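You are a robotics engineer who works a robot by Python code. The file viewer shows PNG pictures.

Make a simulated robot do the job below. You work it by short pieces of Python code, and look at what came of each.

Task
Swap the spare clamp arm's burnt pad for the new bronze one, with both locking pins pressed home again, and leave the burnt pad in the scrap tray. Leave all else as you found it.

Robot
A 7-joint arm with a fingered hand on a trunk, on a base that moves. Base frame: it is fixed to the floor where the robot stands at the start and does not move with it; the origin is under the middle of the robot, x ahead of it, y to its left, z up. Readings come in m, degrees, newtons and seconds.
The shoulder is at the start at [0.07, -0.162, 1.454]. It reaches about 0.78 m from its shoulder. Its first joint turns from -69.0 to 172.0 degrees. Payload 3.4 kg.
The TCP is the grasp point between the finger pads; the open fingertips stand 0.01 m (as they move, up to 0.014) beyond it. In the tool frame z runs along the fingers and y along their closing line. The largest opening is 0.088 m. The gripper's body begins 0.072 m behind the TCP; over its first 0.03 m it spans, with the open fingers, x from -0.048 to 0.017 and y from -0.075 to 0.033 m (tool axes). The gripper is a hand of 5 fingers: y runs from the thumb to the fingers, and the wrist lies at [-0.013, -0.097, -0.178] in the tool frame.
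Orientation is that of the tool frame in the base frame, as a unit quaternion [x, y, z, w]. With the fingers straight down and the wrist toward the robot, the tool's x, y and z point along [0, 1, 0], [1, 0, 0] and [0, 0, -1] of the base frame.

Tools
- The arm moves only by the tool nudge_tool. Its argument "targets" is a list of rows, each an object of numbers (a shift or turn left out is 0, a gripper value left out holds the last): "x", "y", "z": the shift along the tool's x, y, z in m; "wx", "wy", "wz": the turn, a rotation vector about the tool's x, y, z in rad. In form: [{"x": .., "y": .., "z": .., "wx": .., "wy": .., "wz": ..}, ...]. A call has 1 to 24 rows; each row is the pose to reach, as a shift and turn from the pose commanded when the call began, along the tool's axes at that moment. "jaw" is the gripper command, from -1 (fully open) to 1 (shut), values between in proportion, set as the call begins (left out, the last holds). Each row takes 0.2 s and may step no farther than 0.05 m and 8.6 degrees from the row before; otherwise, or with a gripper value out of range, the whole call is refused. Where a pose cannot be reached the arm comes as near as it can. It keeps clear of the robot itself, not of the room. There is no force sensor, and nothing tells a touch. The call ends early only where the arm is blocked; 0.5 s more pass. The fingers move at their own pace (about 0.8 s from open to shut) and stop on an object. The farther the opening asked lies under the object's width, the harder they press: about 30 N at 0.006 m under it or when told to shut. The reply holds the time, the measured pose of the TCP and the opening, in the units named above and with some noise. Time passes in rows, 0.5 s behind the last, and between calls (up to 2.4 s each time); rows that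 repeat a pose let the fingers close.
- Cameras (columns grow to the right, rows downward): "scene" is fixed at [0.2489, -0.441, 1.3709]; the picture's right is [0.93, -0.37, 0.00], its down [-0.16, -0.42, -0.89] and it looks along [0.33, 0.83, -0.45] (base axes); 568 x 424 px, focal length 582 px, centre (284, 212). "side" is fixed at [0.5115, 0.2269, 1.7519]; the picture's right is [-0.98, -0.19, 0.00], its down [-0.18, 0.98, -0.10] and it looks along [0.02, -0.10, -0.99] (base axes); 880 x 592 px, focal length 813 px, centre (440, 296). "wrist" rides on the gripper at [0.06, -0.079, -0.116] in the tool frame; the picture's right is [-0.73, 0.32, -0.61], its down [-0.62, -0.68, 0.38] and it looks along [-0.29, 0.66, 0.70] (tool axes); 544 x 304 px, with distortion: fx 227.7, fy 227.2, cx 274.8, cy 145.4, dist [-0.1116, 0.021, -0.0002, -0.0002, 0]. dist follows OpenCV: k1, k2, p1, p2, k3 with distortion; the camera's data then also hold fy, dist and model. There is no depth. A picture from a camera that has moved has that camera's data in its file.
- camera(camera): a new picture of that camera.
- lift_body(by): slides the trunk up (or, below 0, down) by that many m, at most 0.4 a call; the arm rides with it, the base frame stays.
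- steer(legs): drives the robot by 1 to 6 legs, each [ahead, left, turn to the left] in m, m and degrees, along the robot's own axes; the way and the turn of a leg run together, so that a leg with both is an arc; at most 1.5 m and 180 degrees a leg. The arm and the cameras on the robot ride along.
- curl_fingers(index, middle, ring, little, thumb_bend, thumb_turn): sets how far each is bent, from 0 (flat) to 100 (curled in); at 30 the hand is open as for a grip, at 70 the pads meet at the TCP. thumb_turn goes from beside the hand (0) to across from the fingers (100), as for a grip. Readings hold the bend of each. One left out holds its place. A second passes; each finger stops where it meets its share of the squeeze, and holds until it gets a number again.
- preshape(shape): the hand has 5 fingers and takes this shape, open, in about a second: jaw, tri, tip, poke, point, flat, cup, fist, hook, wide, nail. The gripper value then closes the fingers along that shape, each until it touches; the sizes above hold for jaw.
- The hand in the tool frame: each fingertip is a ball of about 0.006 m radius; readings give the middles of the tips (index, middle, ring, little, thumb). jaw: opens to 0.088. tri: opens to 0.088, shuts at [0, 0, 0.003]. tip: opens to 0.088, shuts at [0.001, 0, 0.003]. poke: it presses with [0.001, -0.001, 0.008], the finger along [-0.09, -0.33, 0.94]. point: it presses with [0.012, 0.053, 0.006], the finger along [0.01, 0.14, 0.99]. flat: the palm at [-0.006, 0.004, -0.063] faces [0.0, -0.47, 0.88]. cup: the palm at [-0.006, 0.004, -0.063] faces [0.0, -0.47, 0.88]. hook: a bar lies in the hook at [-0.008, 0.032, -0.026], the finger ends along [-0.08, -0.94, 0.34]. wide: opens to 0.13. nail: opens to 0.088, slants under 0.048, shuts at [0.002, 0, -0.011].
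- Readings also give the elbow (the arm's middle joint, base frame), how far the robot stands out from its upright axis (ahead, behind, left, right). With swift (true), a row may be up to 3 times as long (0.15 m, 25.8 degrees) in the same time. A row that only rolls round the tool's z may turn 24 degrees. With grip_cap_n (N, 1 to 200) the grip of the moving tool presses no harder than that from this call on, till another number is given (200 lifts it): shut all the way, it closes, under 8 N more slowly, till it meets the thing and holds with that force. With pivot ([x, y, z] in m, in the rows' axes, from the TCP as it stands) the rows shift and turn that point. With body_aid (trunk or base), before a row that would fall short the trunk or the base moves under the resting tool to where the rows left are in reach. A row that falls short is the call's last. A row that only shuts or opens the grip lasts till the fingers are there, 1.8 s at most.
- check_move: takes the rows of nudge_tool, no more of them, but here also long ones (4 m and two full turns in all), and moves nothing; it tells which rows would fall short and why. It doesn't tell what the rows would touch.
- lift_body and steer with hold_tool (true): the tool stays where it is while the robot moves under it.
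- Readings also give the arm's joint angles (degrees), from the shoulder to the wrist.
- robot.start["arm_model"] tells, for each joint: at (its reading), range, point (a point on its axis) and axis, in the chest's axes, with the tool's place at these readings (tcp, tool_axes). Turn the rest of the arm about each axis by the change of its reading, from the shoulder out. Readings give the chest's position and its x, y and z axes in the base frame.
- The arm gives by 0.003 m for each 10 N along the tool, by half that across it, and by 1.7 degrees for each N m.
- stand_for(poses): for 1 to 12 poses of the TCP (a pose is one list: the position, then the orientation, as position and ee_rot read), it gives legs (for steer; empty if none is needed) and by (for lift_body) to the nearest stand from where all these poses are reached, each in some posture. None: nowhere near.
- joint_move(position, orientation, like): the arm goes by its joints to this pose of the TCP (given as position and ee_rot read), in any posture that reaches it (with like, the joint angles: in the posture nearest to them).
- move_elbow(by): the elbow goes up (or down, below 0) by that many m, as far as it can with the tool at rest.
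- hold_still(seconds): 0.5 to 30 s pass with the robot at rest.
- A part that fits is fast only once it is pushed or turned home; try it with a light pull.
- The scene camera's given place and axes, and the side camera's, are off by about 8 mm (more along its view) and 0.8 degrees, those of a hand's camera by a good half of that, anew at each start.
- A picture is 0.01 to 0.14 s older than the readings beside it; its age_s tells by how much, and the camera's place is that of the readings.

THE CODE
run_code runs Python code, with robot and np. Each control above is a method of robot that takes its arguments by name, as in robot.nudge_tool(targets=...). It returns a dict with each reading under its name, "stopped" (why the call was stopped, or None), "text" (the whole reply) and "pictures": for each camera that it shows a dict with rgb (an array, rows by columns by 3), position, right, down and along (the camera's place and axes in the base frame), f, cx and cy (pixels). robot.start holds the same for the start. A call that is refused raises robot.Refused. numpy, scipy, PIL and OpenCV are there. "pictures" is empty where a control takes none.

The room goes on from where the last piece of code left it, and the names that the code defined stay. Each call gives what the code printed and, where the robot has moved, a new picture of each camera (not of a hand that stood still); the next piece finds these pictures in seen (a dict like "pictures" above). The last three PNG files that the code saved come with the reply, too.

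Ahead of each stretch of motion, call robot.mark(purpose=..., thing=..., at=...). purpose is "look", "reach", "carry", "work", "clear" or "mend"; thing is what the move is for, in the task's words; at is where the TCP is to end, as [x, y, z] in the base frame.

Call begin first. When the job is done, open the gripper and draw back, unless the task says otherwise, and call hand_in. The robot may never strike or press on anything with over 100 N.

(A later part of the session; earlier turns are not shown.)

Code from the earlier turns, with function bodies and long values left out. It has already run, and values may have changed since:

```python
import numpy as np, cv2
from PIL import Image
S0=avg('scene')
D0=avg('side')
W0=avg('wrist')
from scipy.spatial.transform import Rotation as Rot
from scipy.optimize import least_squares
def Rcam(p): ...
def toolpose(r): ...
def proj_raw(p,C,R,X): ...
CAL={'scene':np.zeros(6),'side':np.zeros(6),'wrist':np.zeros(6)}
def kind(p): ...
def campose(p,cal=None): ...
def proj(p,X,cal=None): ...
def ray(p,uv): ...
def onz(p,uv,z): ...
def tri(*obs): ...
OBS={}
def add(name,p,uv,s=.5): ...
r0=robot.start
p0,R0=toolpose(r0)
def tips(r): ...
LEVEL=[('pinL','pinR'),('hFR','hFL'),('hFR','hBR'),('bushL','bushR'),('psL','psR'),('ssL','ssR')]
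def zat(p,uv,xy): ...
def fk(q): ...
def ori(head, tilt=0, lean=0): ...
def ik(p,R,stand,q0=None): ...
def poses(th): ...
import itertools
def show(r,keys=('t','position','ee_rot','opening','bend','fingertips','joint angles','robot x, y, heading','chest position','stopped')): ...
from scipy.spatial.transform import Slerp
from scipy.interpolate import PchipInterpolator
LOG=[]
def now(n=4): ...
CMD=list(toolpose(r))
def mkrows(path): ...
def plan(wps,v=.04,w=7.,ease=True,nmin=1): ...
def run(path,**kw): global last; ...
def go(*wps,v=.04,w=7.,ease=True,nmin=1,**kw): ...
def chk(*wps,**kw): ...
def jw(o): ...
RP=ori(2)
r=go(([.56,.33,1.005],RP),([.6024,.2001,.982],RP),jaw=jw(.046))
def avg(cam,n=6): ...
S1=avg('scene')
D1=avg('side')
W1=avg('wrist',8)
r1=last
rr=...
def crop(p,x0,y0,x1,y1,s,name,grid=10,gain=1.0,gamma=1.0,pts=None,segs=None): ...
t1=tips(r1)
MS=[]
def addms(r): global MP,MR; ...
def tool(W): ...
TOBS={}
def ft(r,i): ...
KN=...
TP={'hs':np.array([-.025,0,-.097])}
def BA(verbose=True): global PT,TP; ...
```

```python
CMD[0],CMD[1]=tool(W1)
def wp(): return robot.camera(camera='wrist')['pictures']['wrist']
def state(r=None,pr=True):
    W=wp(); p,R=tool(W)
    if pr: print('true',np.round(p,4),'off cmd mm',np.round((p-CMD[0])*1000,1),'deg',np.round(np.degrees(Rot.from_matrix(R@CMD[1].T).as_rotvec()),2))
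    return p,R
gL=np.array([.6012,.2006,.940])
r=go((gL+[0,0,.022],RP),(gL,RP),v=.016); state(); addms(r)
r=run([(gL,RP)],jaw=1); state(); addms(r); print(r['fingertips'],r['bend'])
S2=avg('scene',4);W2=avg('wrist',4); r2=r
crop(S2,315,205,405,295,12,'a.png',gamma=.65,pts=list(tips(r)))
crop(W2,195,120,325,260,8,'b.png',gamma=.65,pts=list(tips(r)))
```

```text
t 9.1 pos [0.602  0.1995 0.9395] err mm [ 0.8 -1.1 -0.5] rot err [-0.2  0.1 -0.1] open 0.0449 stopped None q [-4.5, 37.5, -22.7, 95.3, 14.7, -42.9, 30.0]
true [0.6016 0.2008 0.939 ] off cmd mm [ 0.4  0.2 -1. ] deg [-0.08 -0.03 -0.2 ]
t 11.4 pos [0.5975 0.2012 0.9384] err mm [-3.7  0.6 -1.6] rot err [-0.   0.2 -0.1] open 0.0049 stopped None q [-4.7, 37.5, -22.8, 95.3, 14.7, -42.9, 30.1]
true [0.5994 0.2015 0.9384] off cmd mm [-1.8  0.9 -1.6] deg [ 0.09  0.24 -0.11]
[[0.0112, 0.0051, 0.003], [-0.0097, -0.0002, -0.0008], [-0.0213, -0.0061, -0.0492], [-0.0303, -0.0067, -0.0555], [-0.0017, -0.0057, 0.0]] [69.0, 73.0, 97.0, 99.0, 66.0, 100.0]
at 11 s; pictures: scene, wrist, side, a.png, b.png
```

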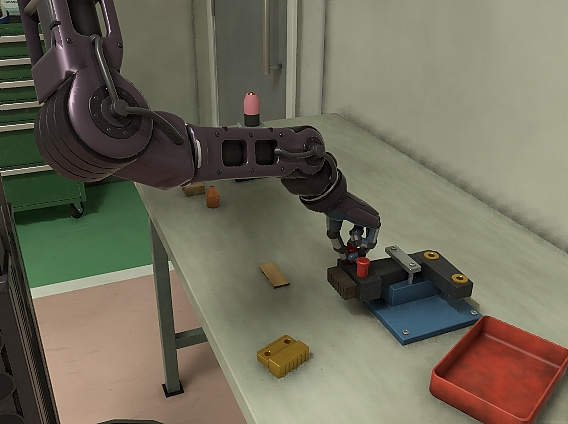

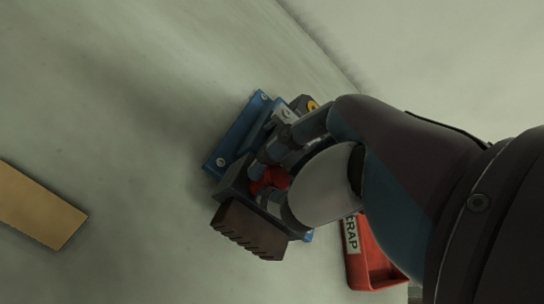

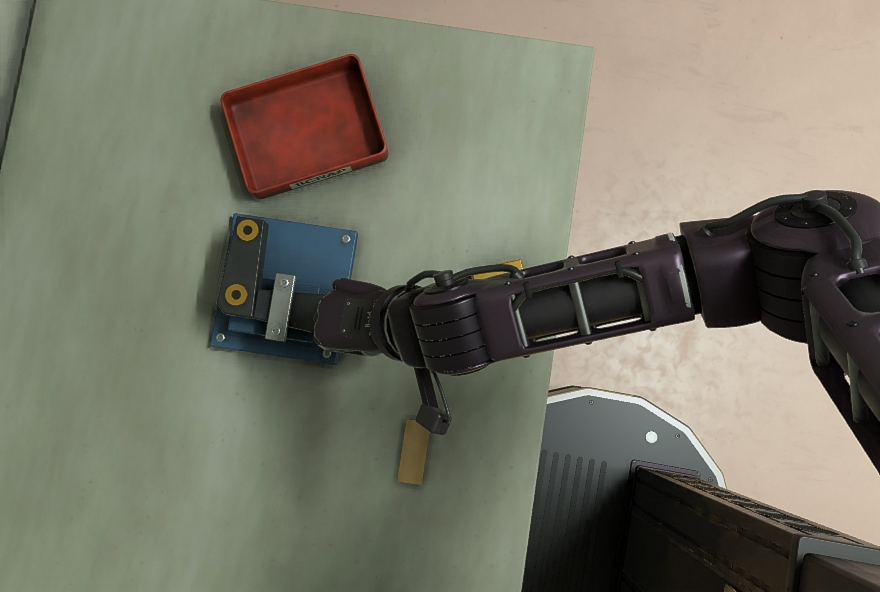

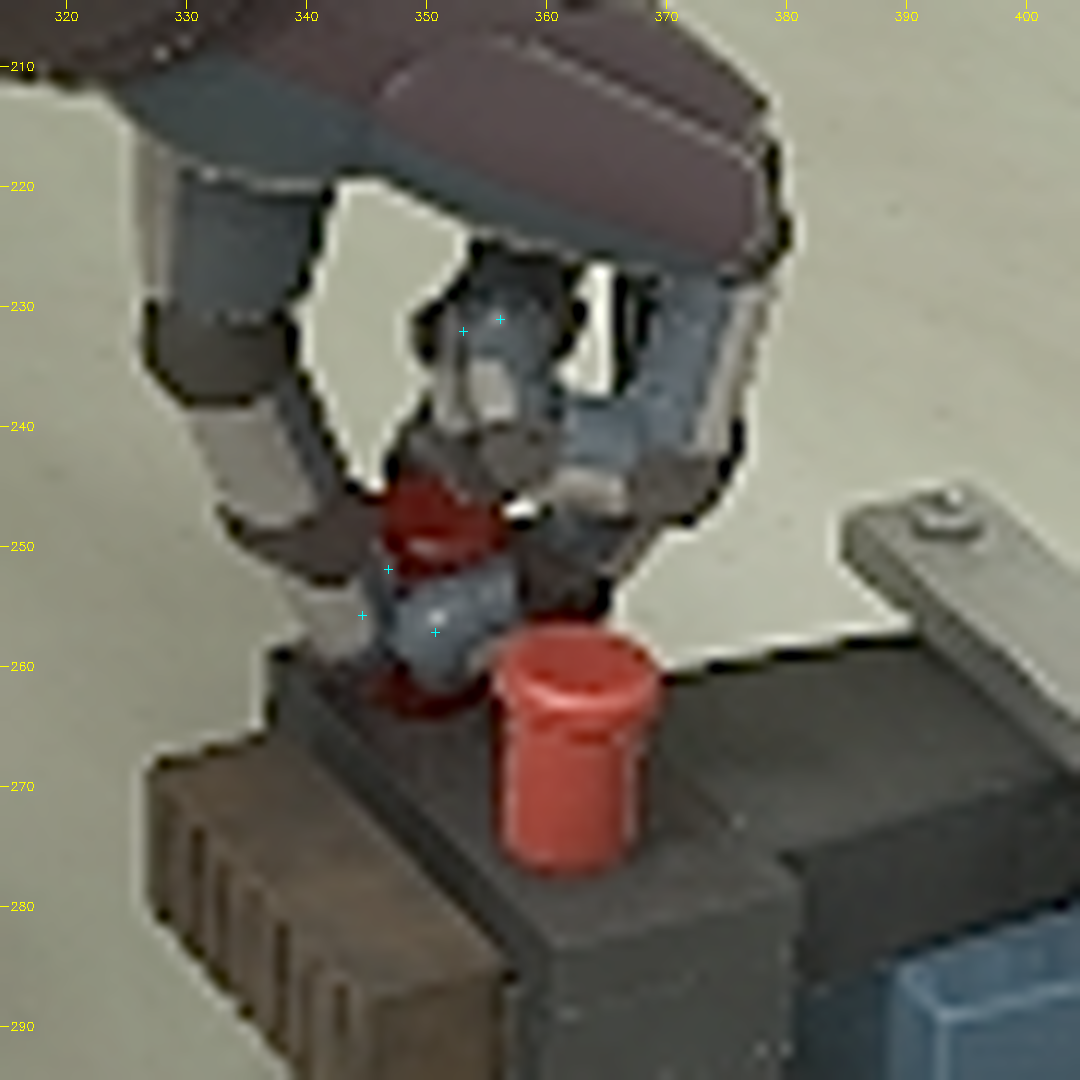

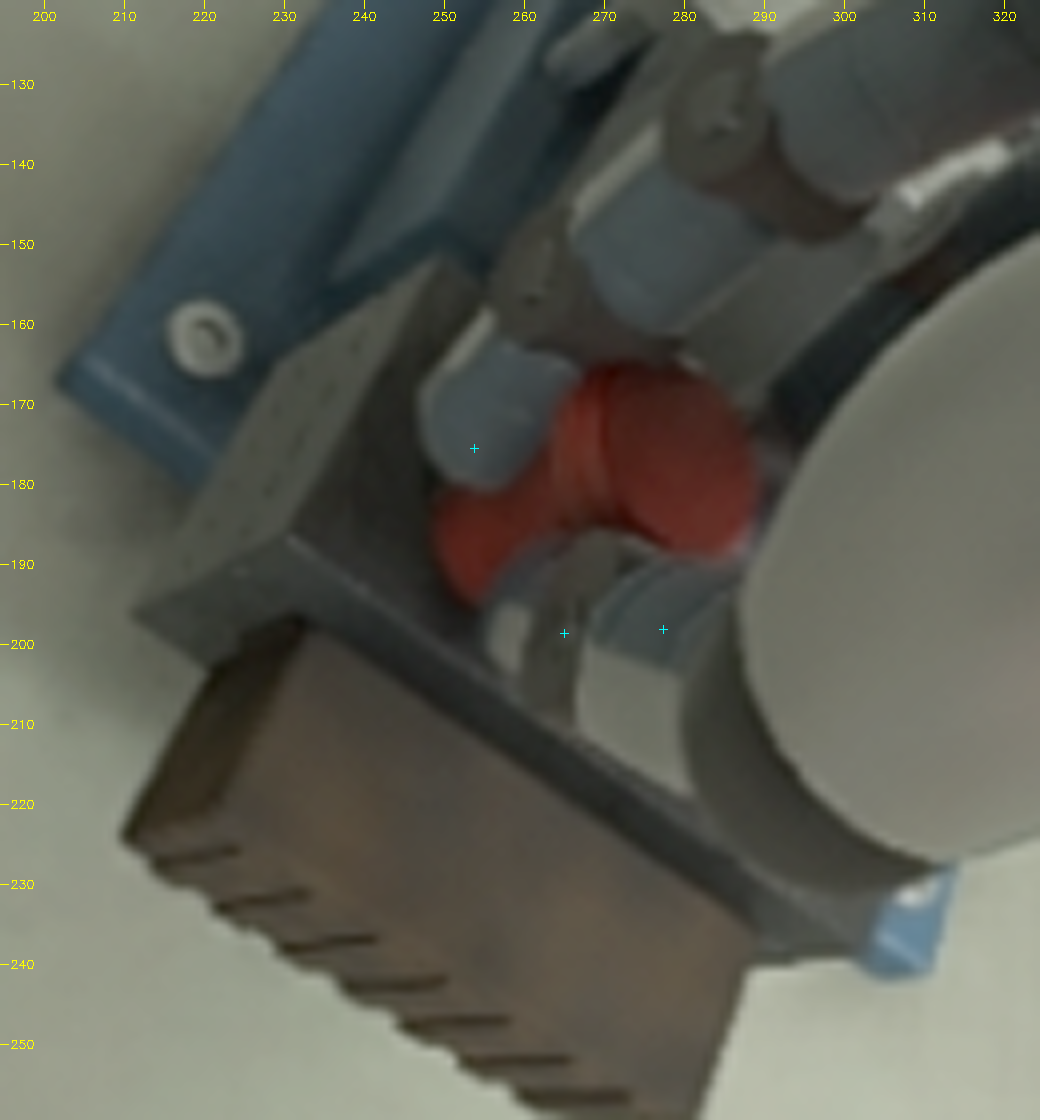

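```python
robot.mark(purpose='work',thing='left locking pin',at=[0.6005,0.2006,0.965])
r=go((gL+[-.001,0,.012],RP),v=.003,ease=False,grip_cap_n=15); state(); addms(r); print(r['fingertips'],r['bend'])
S3=avg('scene',4);W3=avg('wrist',4); r3=r
crop(S3,315,205,405,295,12,'a.png',gamma=.65,pts=list(tips(r)))
crop(W3,195,120,325,260,8,'b.png',gamma=.65,pts=list(tips(r)))
```

```text
t 12.9 pos [0.5988 0.1996 0.9477] err mm [-1.4 -1.  -4.3] rot err [-0.1  0.2 -0.2] open 0.0 stopped None q [-5.1, 38.4, -22.2, 98.1, 15.1, -45.1, 30.6]
true [0.5992 0.201  0.9499] off cmd mm [-1.   0.4 -2.1] deg [-0.09  0.38 -0.2 ]
[[0.0075, 0.0134, 0.0056], [-0.0085, -0.0033, -0.0001], [-0.0214, -0.0037, -0.0543], [-0.0311, -0.0047, -0.0591], [0.0009, -0.0084, 0.0023]] [59.0, 74.0, 100.0, 100.0, 68.0, 100.0]
at 13 s; pictures: scene, wrist, side, a.png, b.png
```

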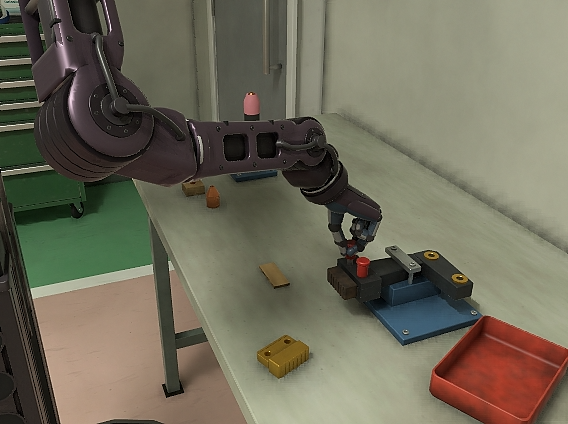

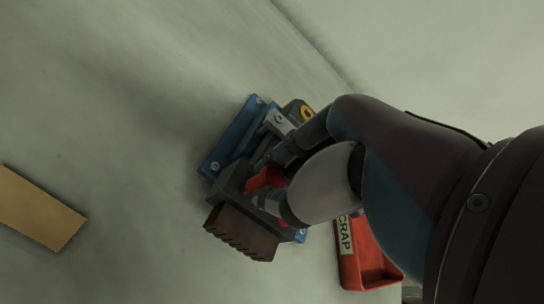

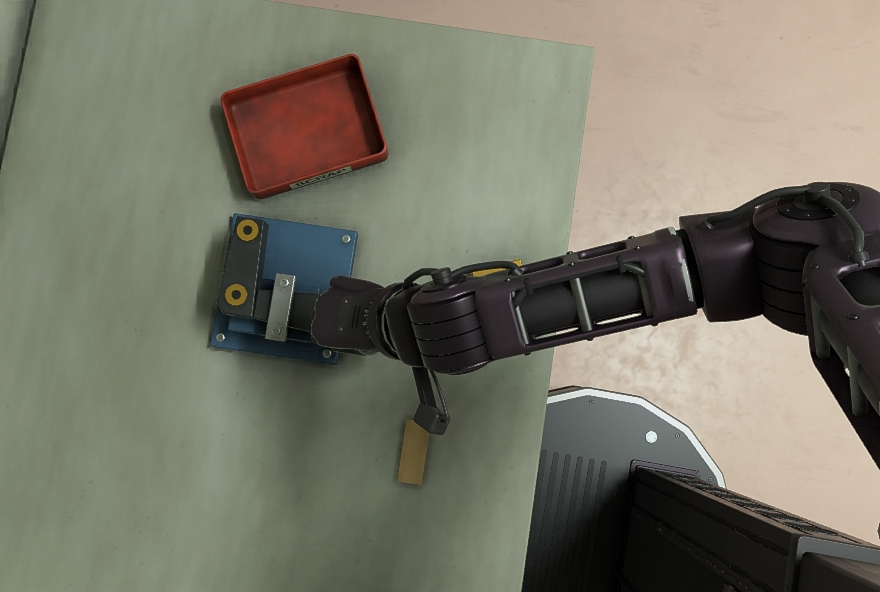

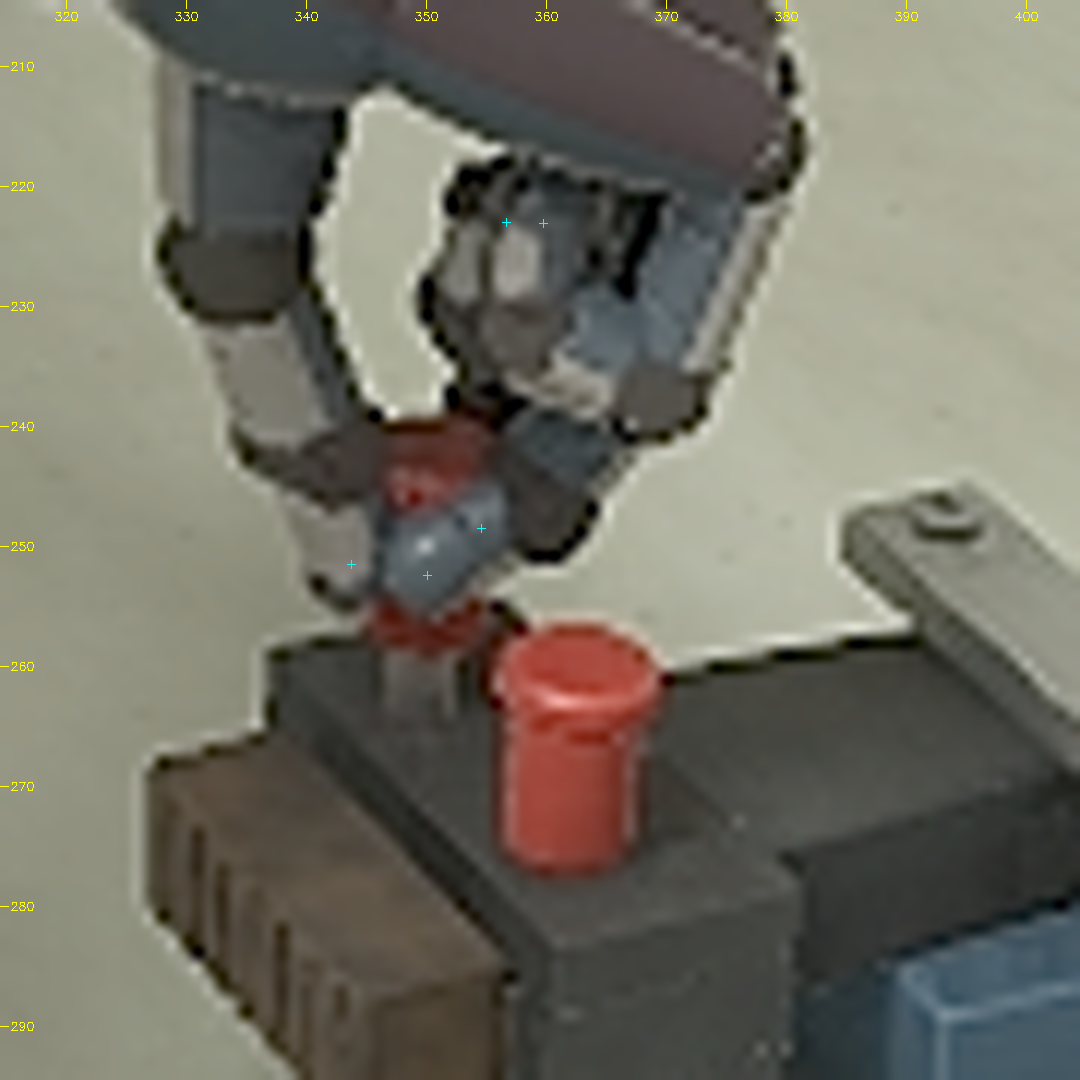

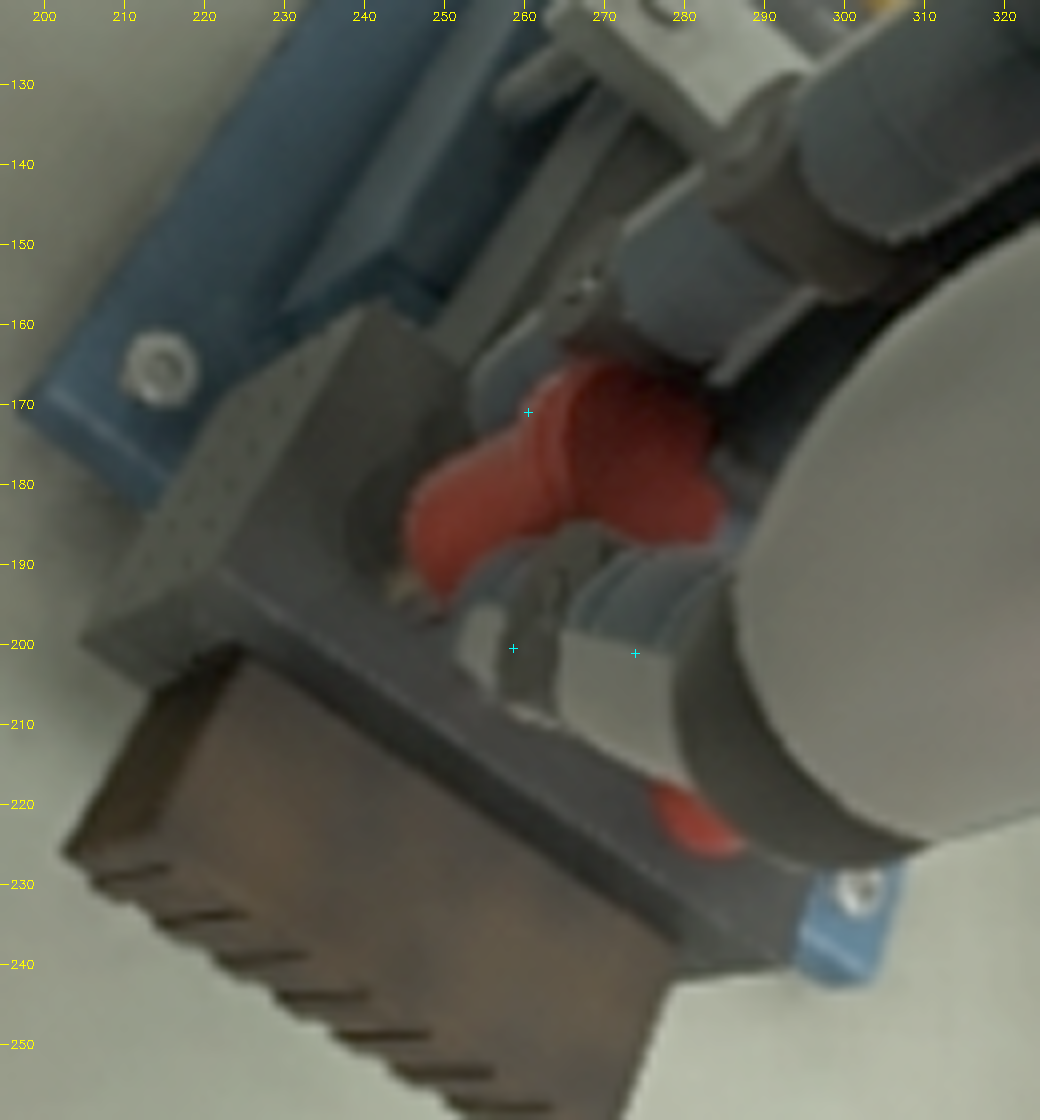

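```python
r=go((gL+[-.001,0,.027],RP),v=.004,ease=False); state(); addms(r); print(r['fingertips'],r['bend'])
S4=avg('scene',4);W4=avg('wrist',4); r4=r
crop(S4,315,195,405,285,12,'a.png',gamma=.65,pts=[PT['pinL']+[0,0,k*.01] for k in range(4)])
crop(W4,195,120,325,260,8,'b.png',gamma=.65,pts=[PT['pinL']+[0,0,k*.01] for k in range(4)])
```

```text
t 14.2 pos [0.5984 0.2    0.9647] err mm [-1.8 -0.6 -2.3] rot err [-0.2 -0.  -0.1] open 0.0 stopped None q [-5.3, 39.7, -21.4, 101.4, 15.8, -47.6, 31.1]
true [0.5995 0.1997 0.9663] off cmd mm [-0.7 -0.9 -0.7] deg [-0.22  0.04 -0.14]
[[0.0126, 0.0077, 0.0049], [-0.0076, -0.003, -0.0015], [-0.0214, -0.0031, -0.055], [-0.0311, -0.0047, -0.0591], [-0.0005, -0.0084, 0.0016]] [64.0, 74.0, 100.0, 100.0, 68.0, 100.0]
at 14 s; pictures: scene, wrist, side, a.png, b.png
```

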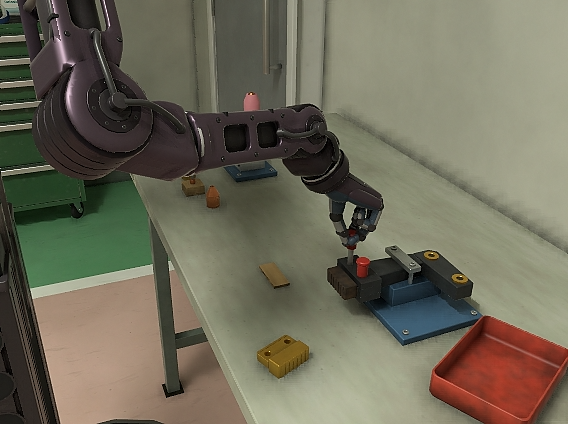

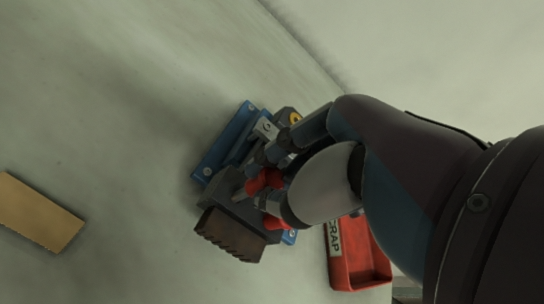

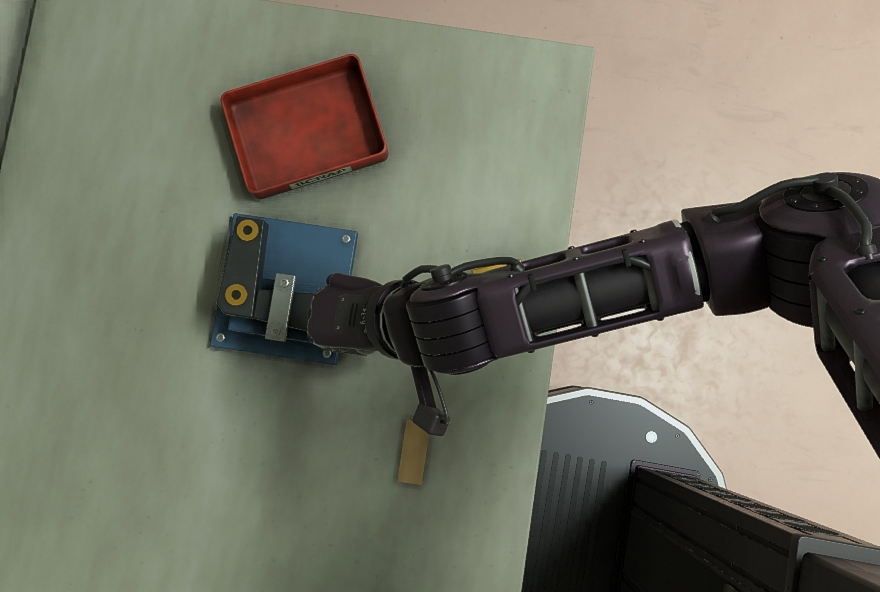

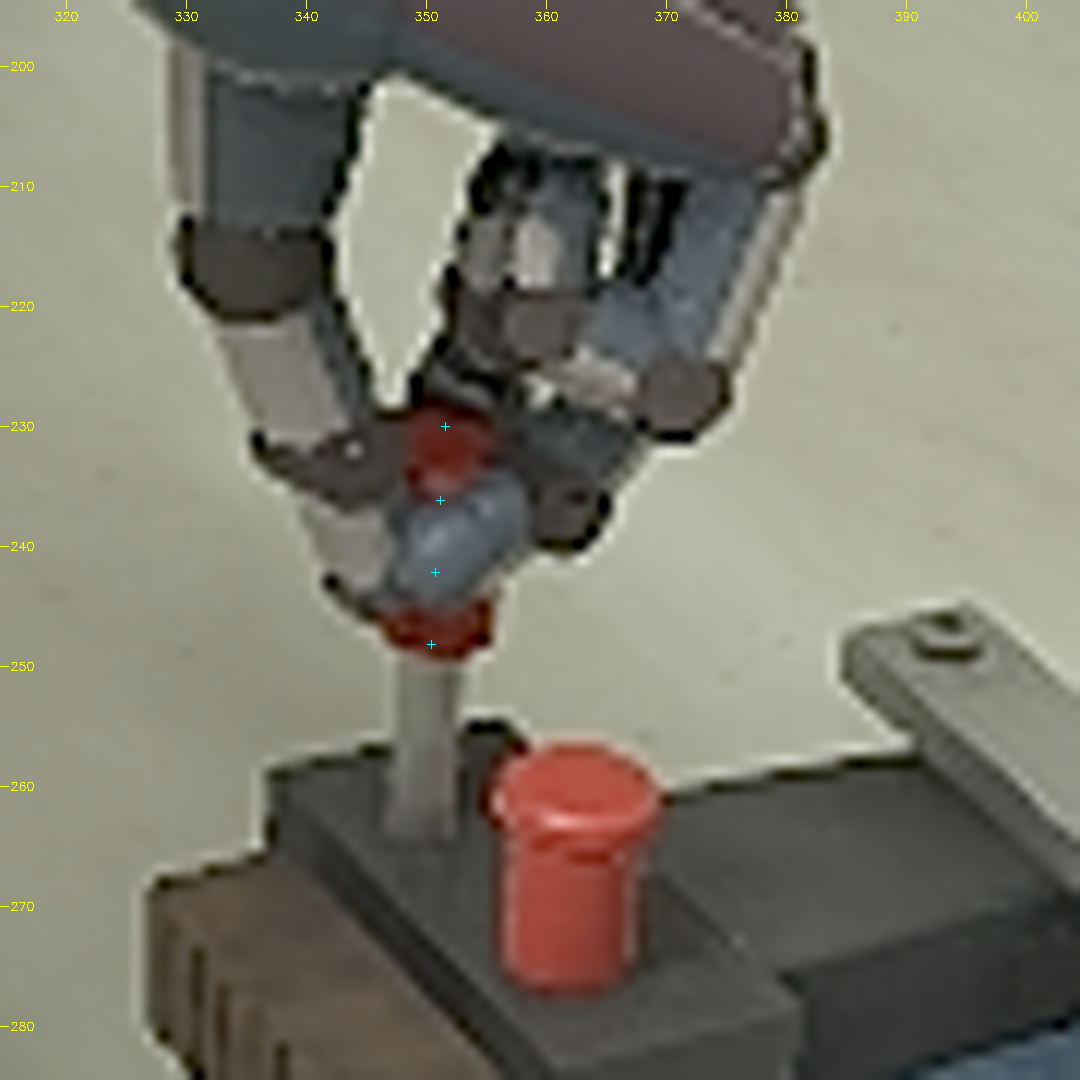

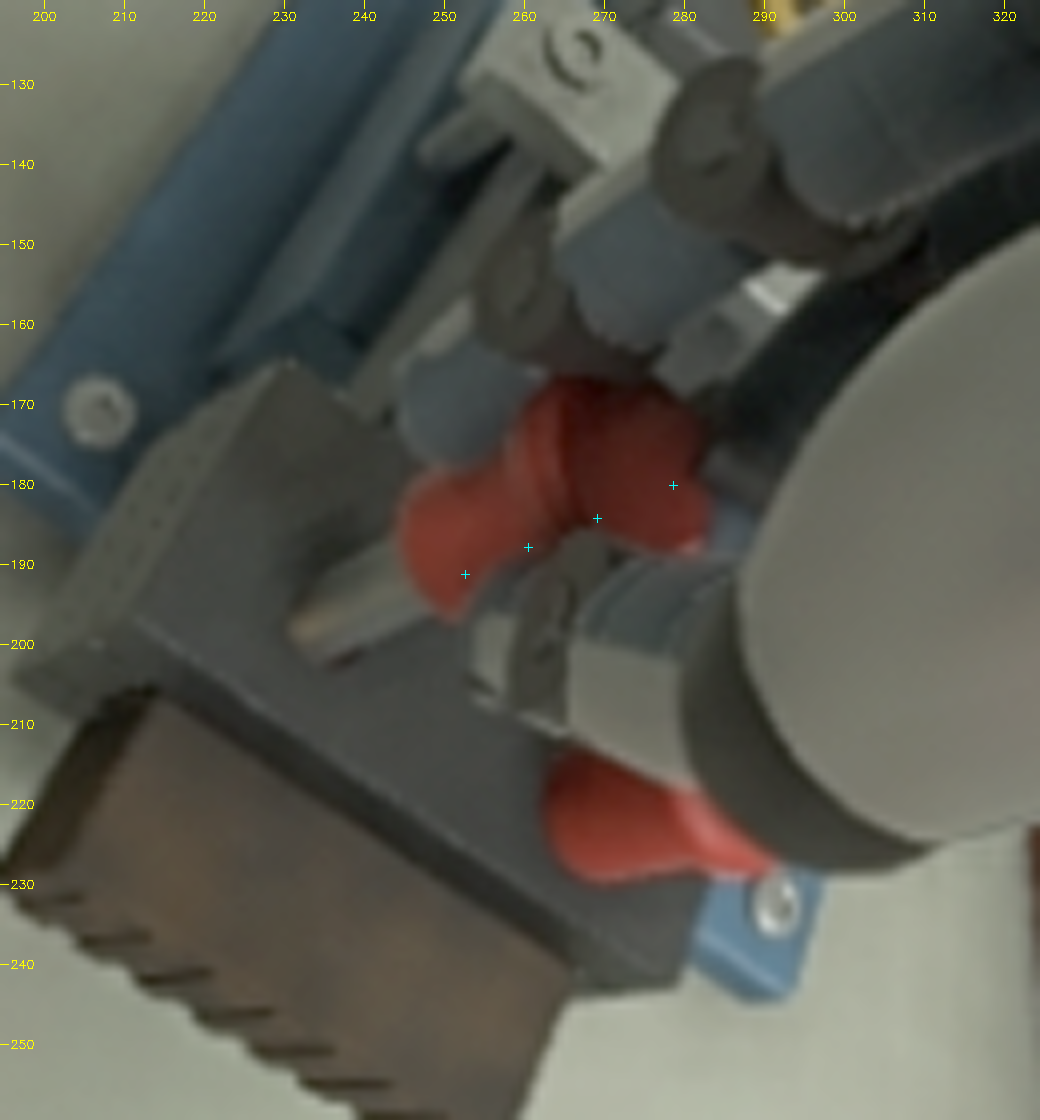

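```python
r=go((gL+[-.001,0,.033],RP),v=.003,ease=False); state(); addms(r); print(r['fingertips'],r['bend'])
S5=avg('scene',4);W5=avg('wrist',4); r5=r
crop(S5,315,195,405,285,12,'a.png',gamma=.65,pts=[PT['pinL']+[0,0,k*.01] for k in range(4)])
crop(W5,195,120,325,260,8,'b.png',gamma=.65,pts=[PT['pinL']+[0,0,k*.01] for k in range(4)])
```

```text
t 15.1 pos [0.5996 0.2004 0.9718] err mm [-0.6 -0.2 -1.2] rot err [-0.   0.2 -0.2] open 0.0 stopped None q [-5.4, 40.3, -21.0, 102.9, 16.4, -48.8, 31.3]
true [0.5992 0.1999 0.9725] off cmd mm [-1.  -0.7 -0.5] deg [-0.16  0.09 -0.12]
[[0.0097, 0.0083, 0.0047], [-0.0083, -0.0047, -0.0012], [-0.0214, -0.0031, -0.055], [-0.0311, -0.0047, -0.0591], [-0.0005, -0.0084, 0.0016]] [63.0, 74.0, 100.0, 100.0, 68.0, 100.0]
at 15 s; pictures: scene, wrist, side, a.png, b.png
```

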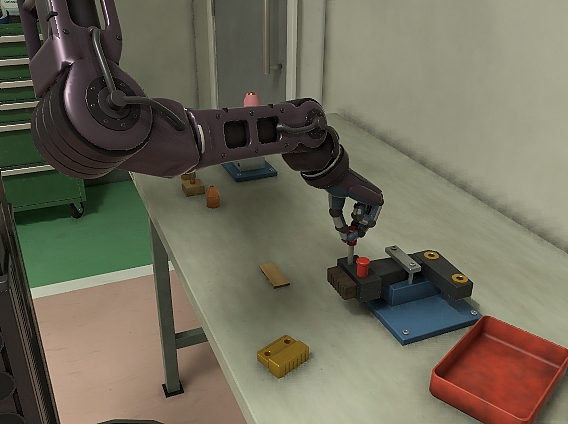

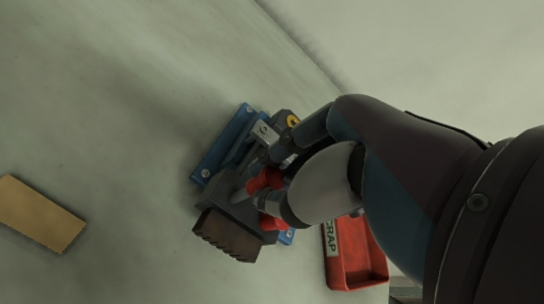

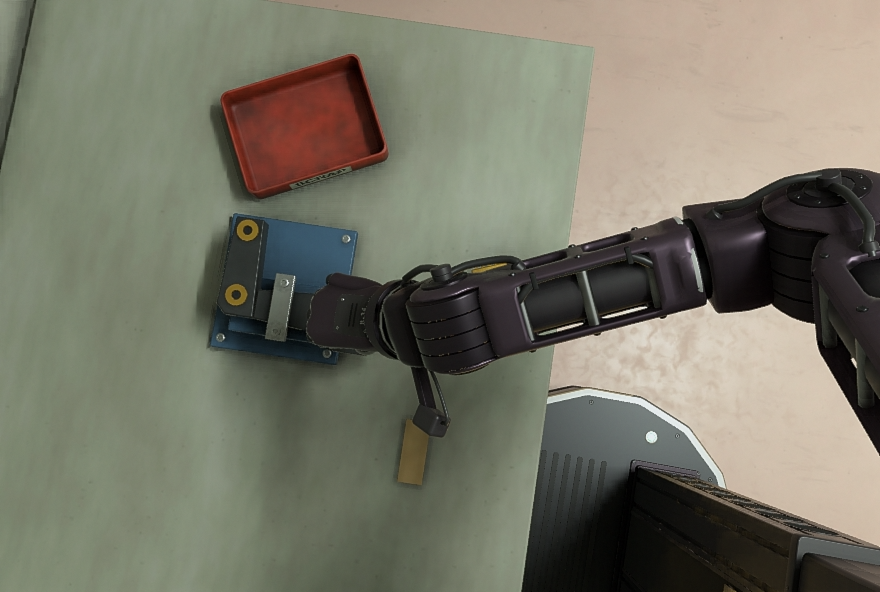

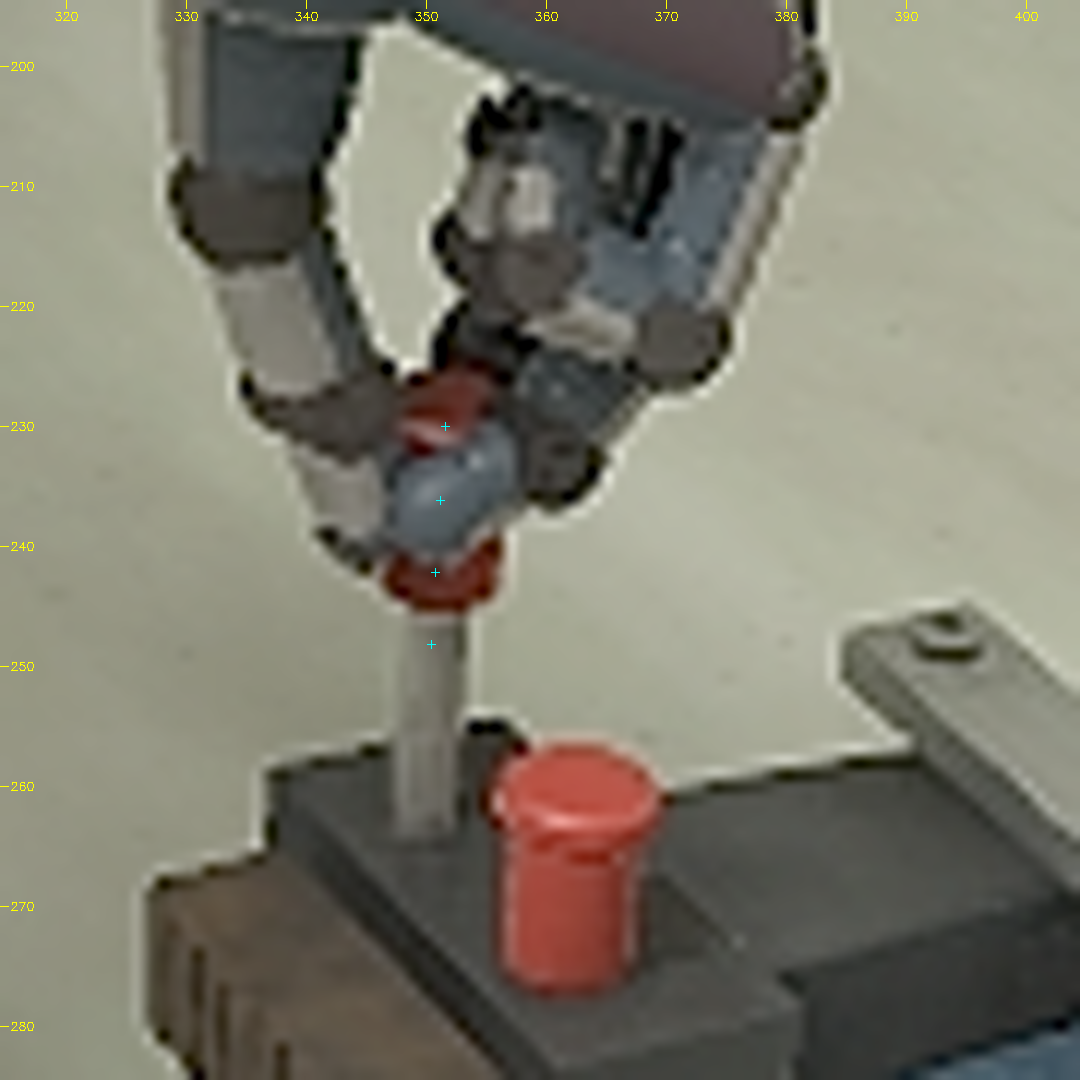

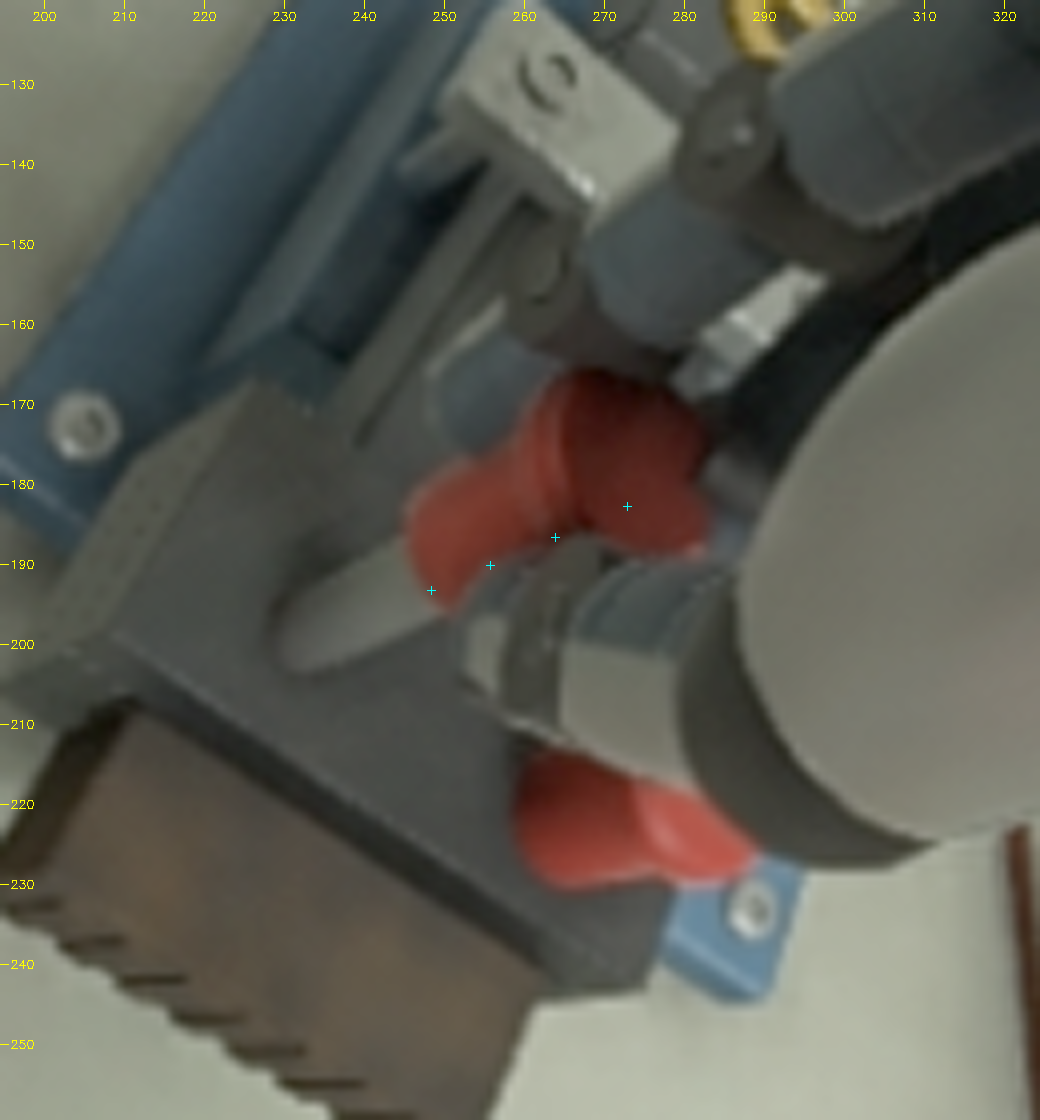

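```python
robot.mark(purpose='clear',thing='left locking pin',at=list(CMD[0]))
r=run([(CMD[0].copy(),RP)],jaw=jw(.046)); state(); addms(r); print(r['fingertips'],r['bend'])
S6=avg('scene',4);W6=avg('wrist',4); r6=r
crop(S6,315,195,405,285,12,'a.png',gamma=.65,pts=[PT['pinL']+[0,0,k*.01] for k in range(4)])
crop(W6,195,120,325,260,8,'b.png',gamma=.65,pts=[PT['pinL']+[0,0,k*.01] for k in range(4)])
```

```text
t 16.8 pos [0.5993 0.2001 0.9729] err mm [-0.9 -0.5 -0.1] rot err [-0.1  0.1 -0.2] open 0.0459 stopped None q [-5.5, 40.4, -20.9, 103.0, 16.3, -48.8, 31.3]
true [0.5998 0.2007 0.9728] off cmd mm [-0.4  0.1 -0.2] deg [-0.11 -0.02 -0.18]
[[0.008, 0.0302, 0.003], [-0.007, 0.0292, 0.0034], [-0.0208, -0.0059, -0.0471], [-0.0313, -0.0056, -0.0528], [0.0001, -0.0306, 0.0017]] [48.0, 49.0, 95.0, 97.0, 49.0, 100.0]
at 17 s; pictures: scene, wrist, side, a.png, b.png
```

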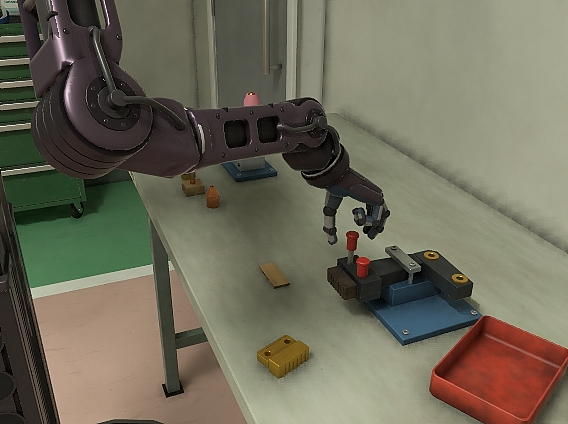

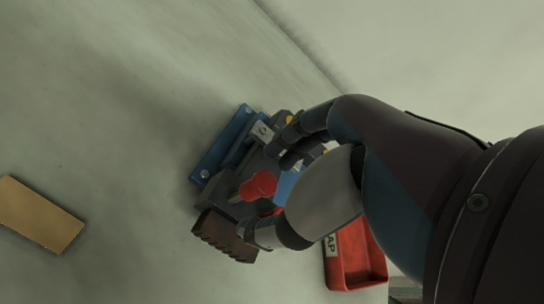

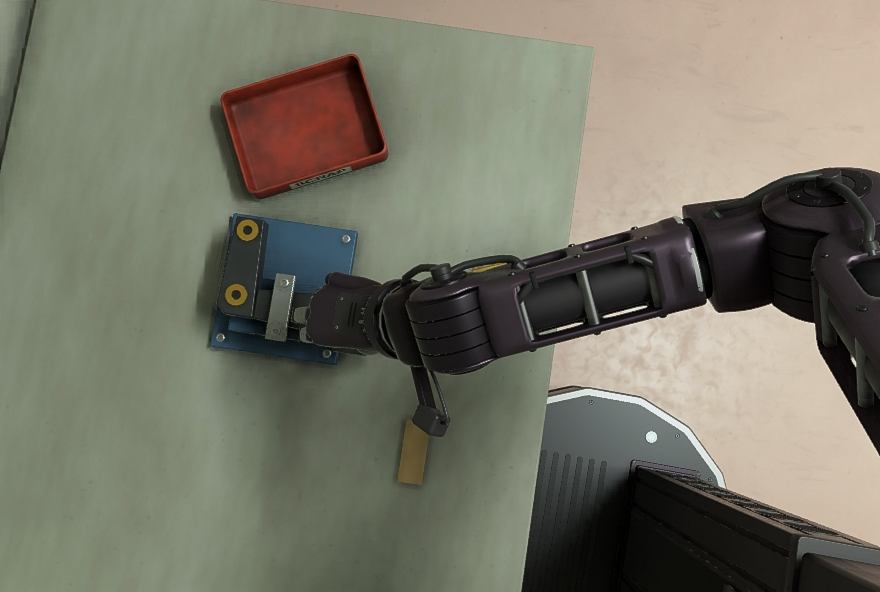

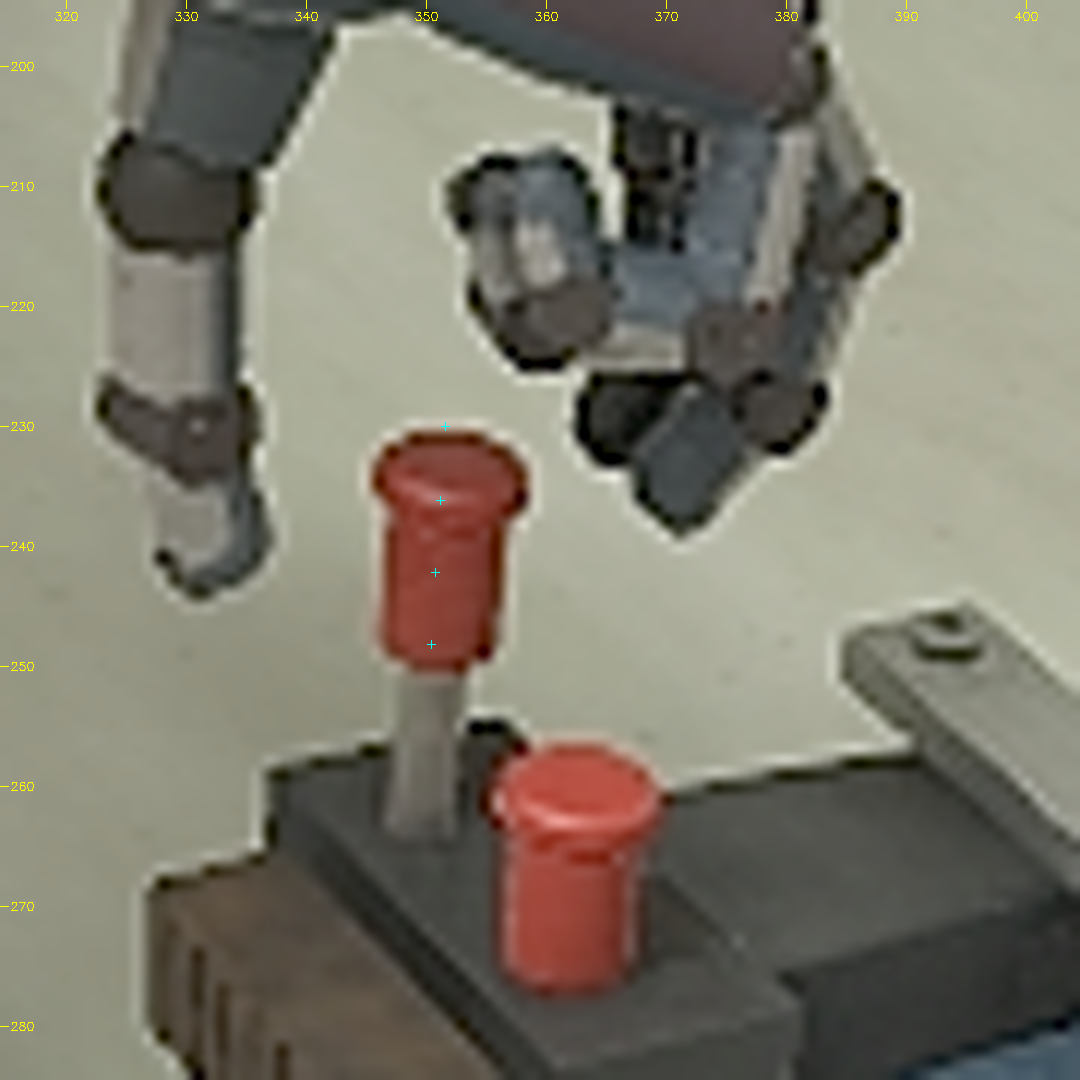

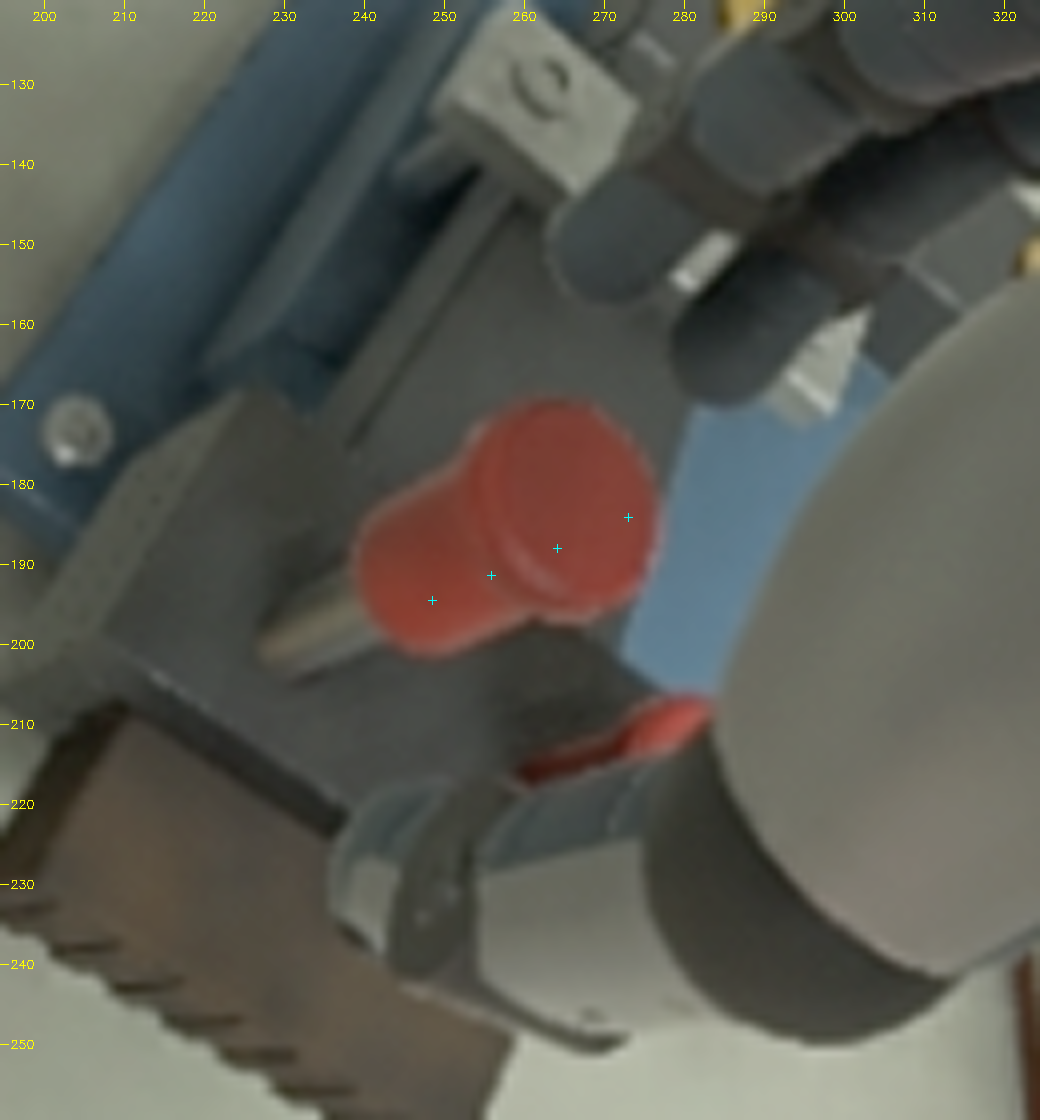

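```python
def circ(c,rad,ax=(0,0,1),n=32):
    ax=np.array(ax,float); ax/=np.linalg.norm(ax); u=np.cross(ax,[1,0,0] if abs(ax[0])<.9 else [0,1,0]); u/=np.linalg.norm(u); v=np.cross(ax,u)
    P=[np.array(c)+rad*(np.cos(a)*u+np.sin(a)*v) for a in np.linspace(0,2*np.pi,n+1)]
    return list(zip(P,P[1:]))
def pinsegs(top,ax=(0,0,1),L=.034):
    ax=np.array(ax,float); ax/=np.linalg.norm(ax); top=np.array(top)
    return circ(top,.009,ax)+circ(top-.003*ax,.01,ax)+circ(top-.025*ax,.008,ax)
def box(c,R,h):
    V=[np.array(c)+R@(np.array(s)*h) for s in itertools.product((-1,1),repeat=3)]
    return [(V[i],V[j]) for i in range(8) for j in range(i+1,8) if bin(i^j).count('1')==1]
RH=Rot.from_euler('z',2,degrees=True).as_matrix()
HF=(PT['hFR']+PT['hFL'])/2
head=box(HF+RH@[.0165,0,-.017],RH,np.array([.0165,.036,.017]))
sg=pinsegs(PT['pinL']+[0,0,.024])+pinsegs(PT['pinR'])+circ([*PT['pinL'][:2],.9234],.0042)+head
crop(W6,195,150,305,250,11,'a.png',gamma=.65,segs=sg)
crop(S6,330,220,385,285,16,'b.png',gamma=.65,segs=sg)
sg=pinsegs(PT['pinL'])+pinsegs(PT['pinR'])+head
crop(W1,180,160,290,260,11,'c.png',gamma=.65,segs=sg)
```

```text
at 17 s; pictures: a.png, b.png, c.png
```

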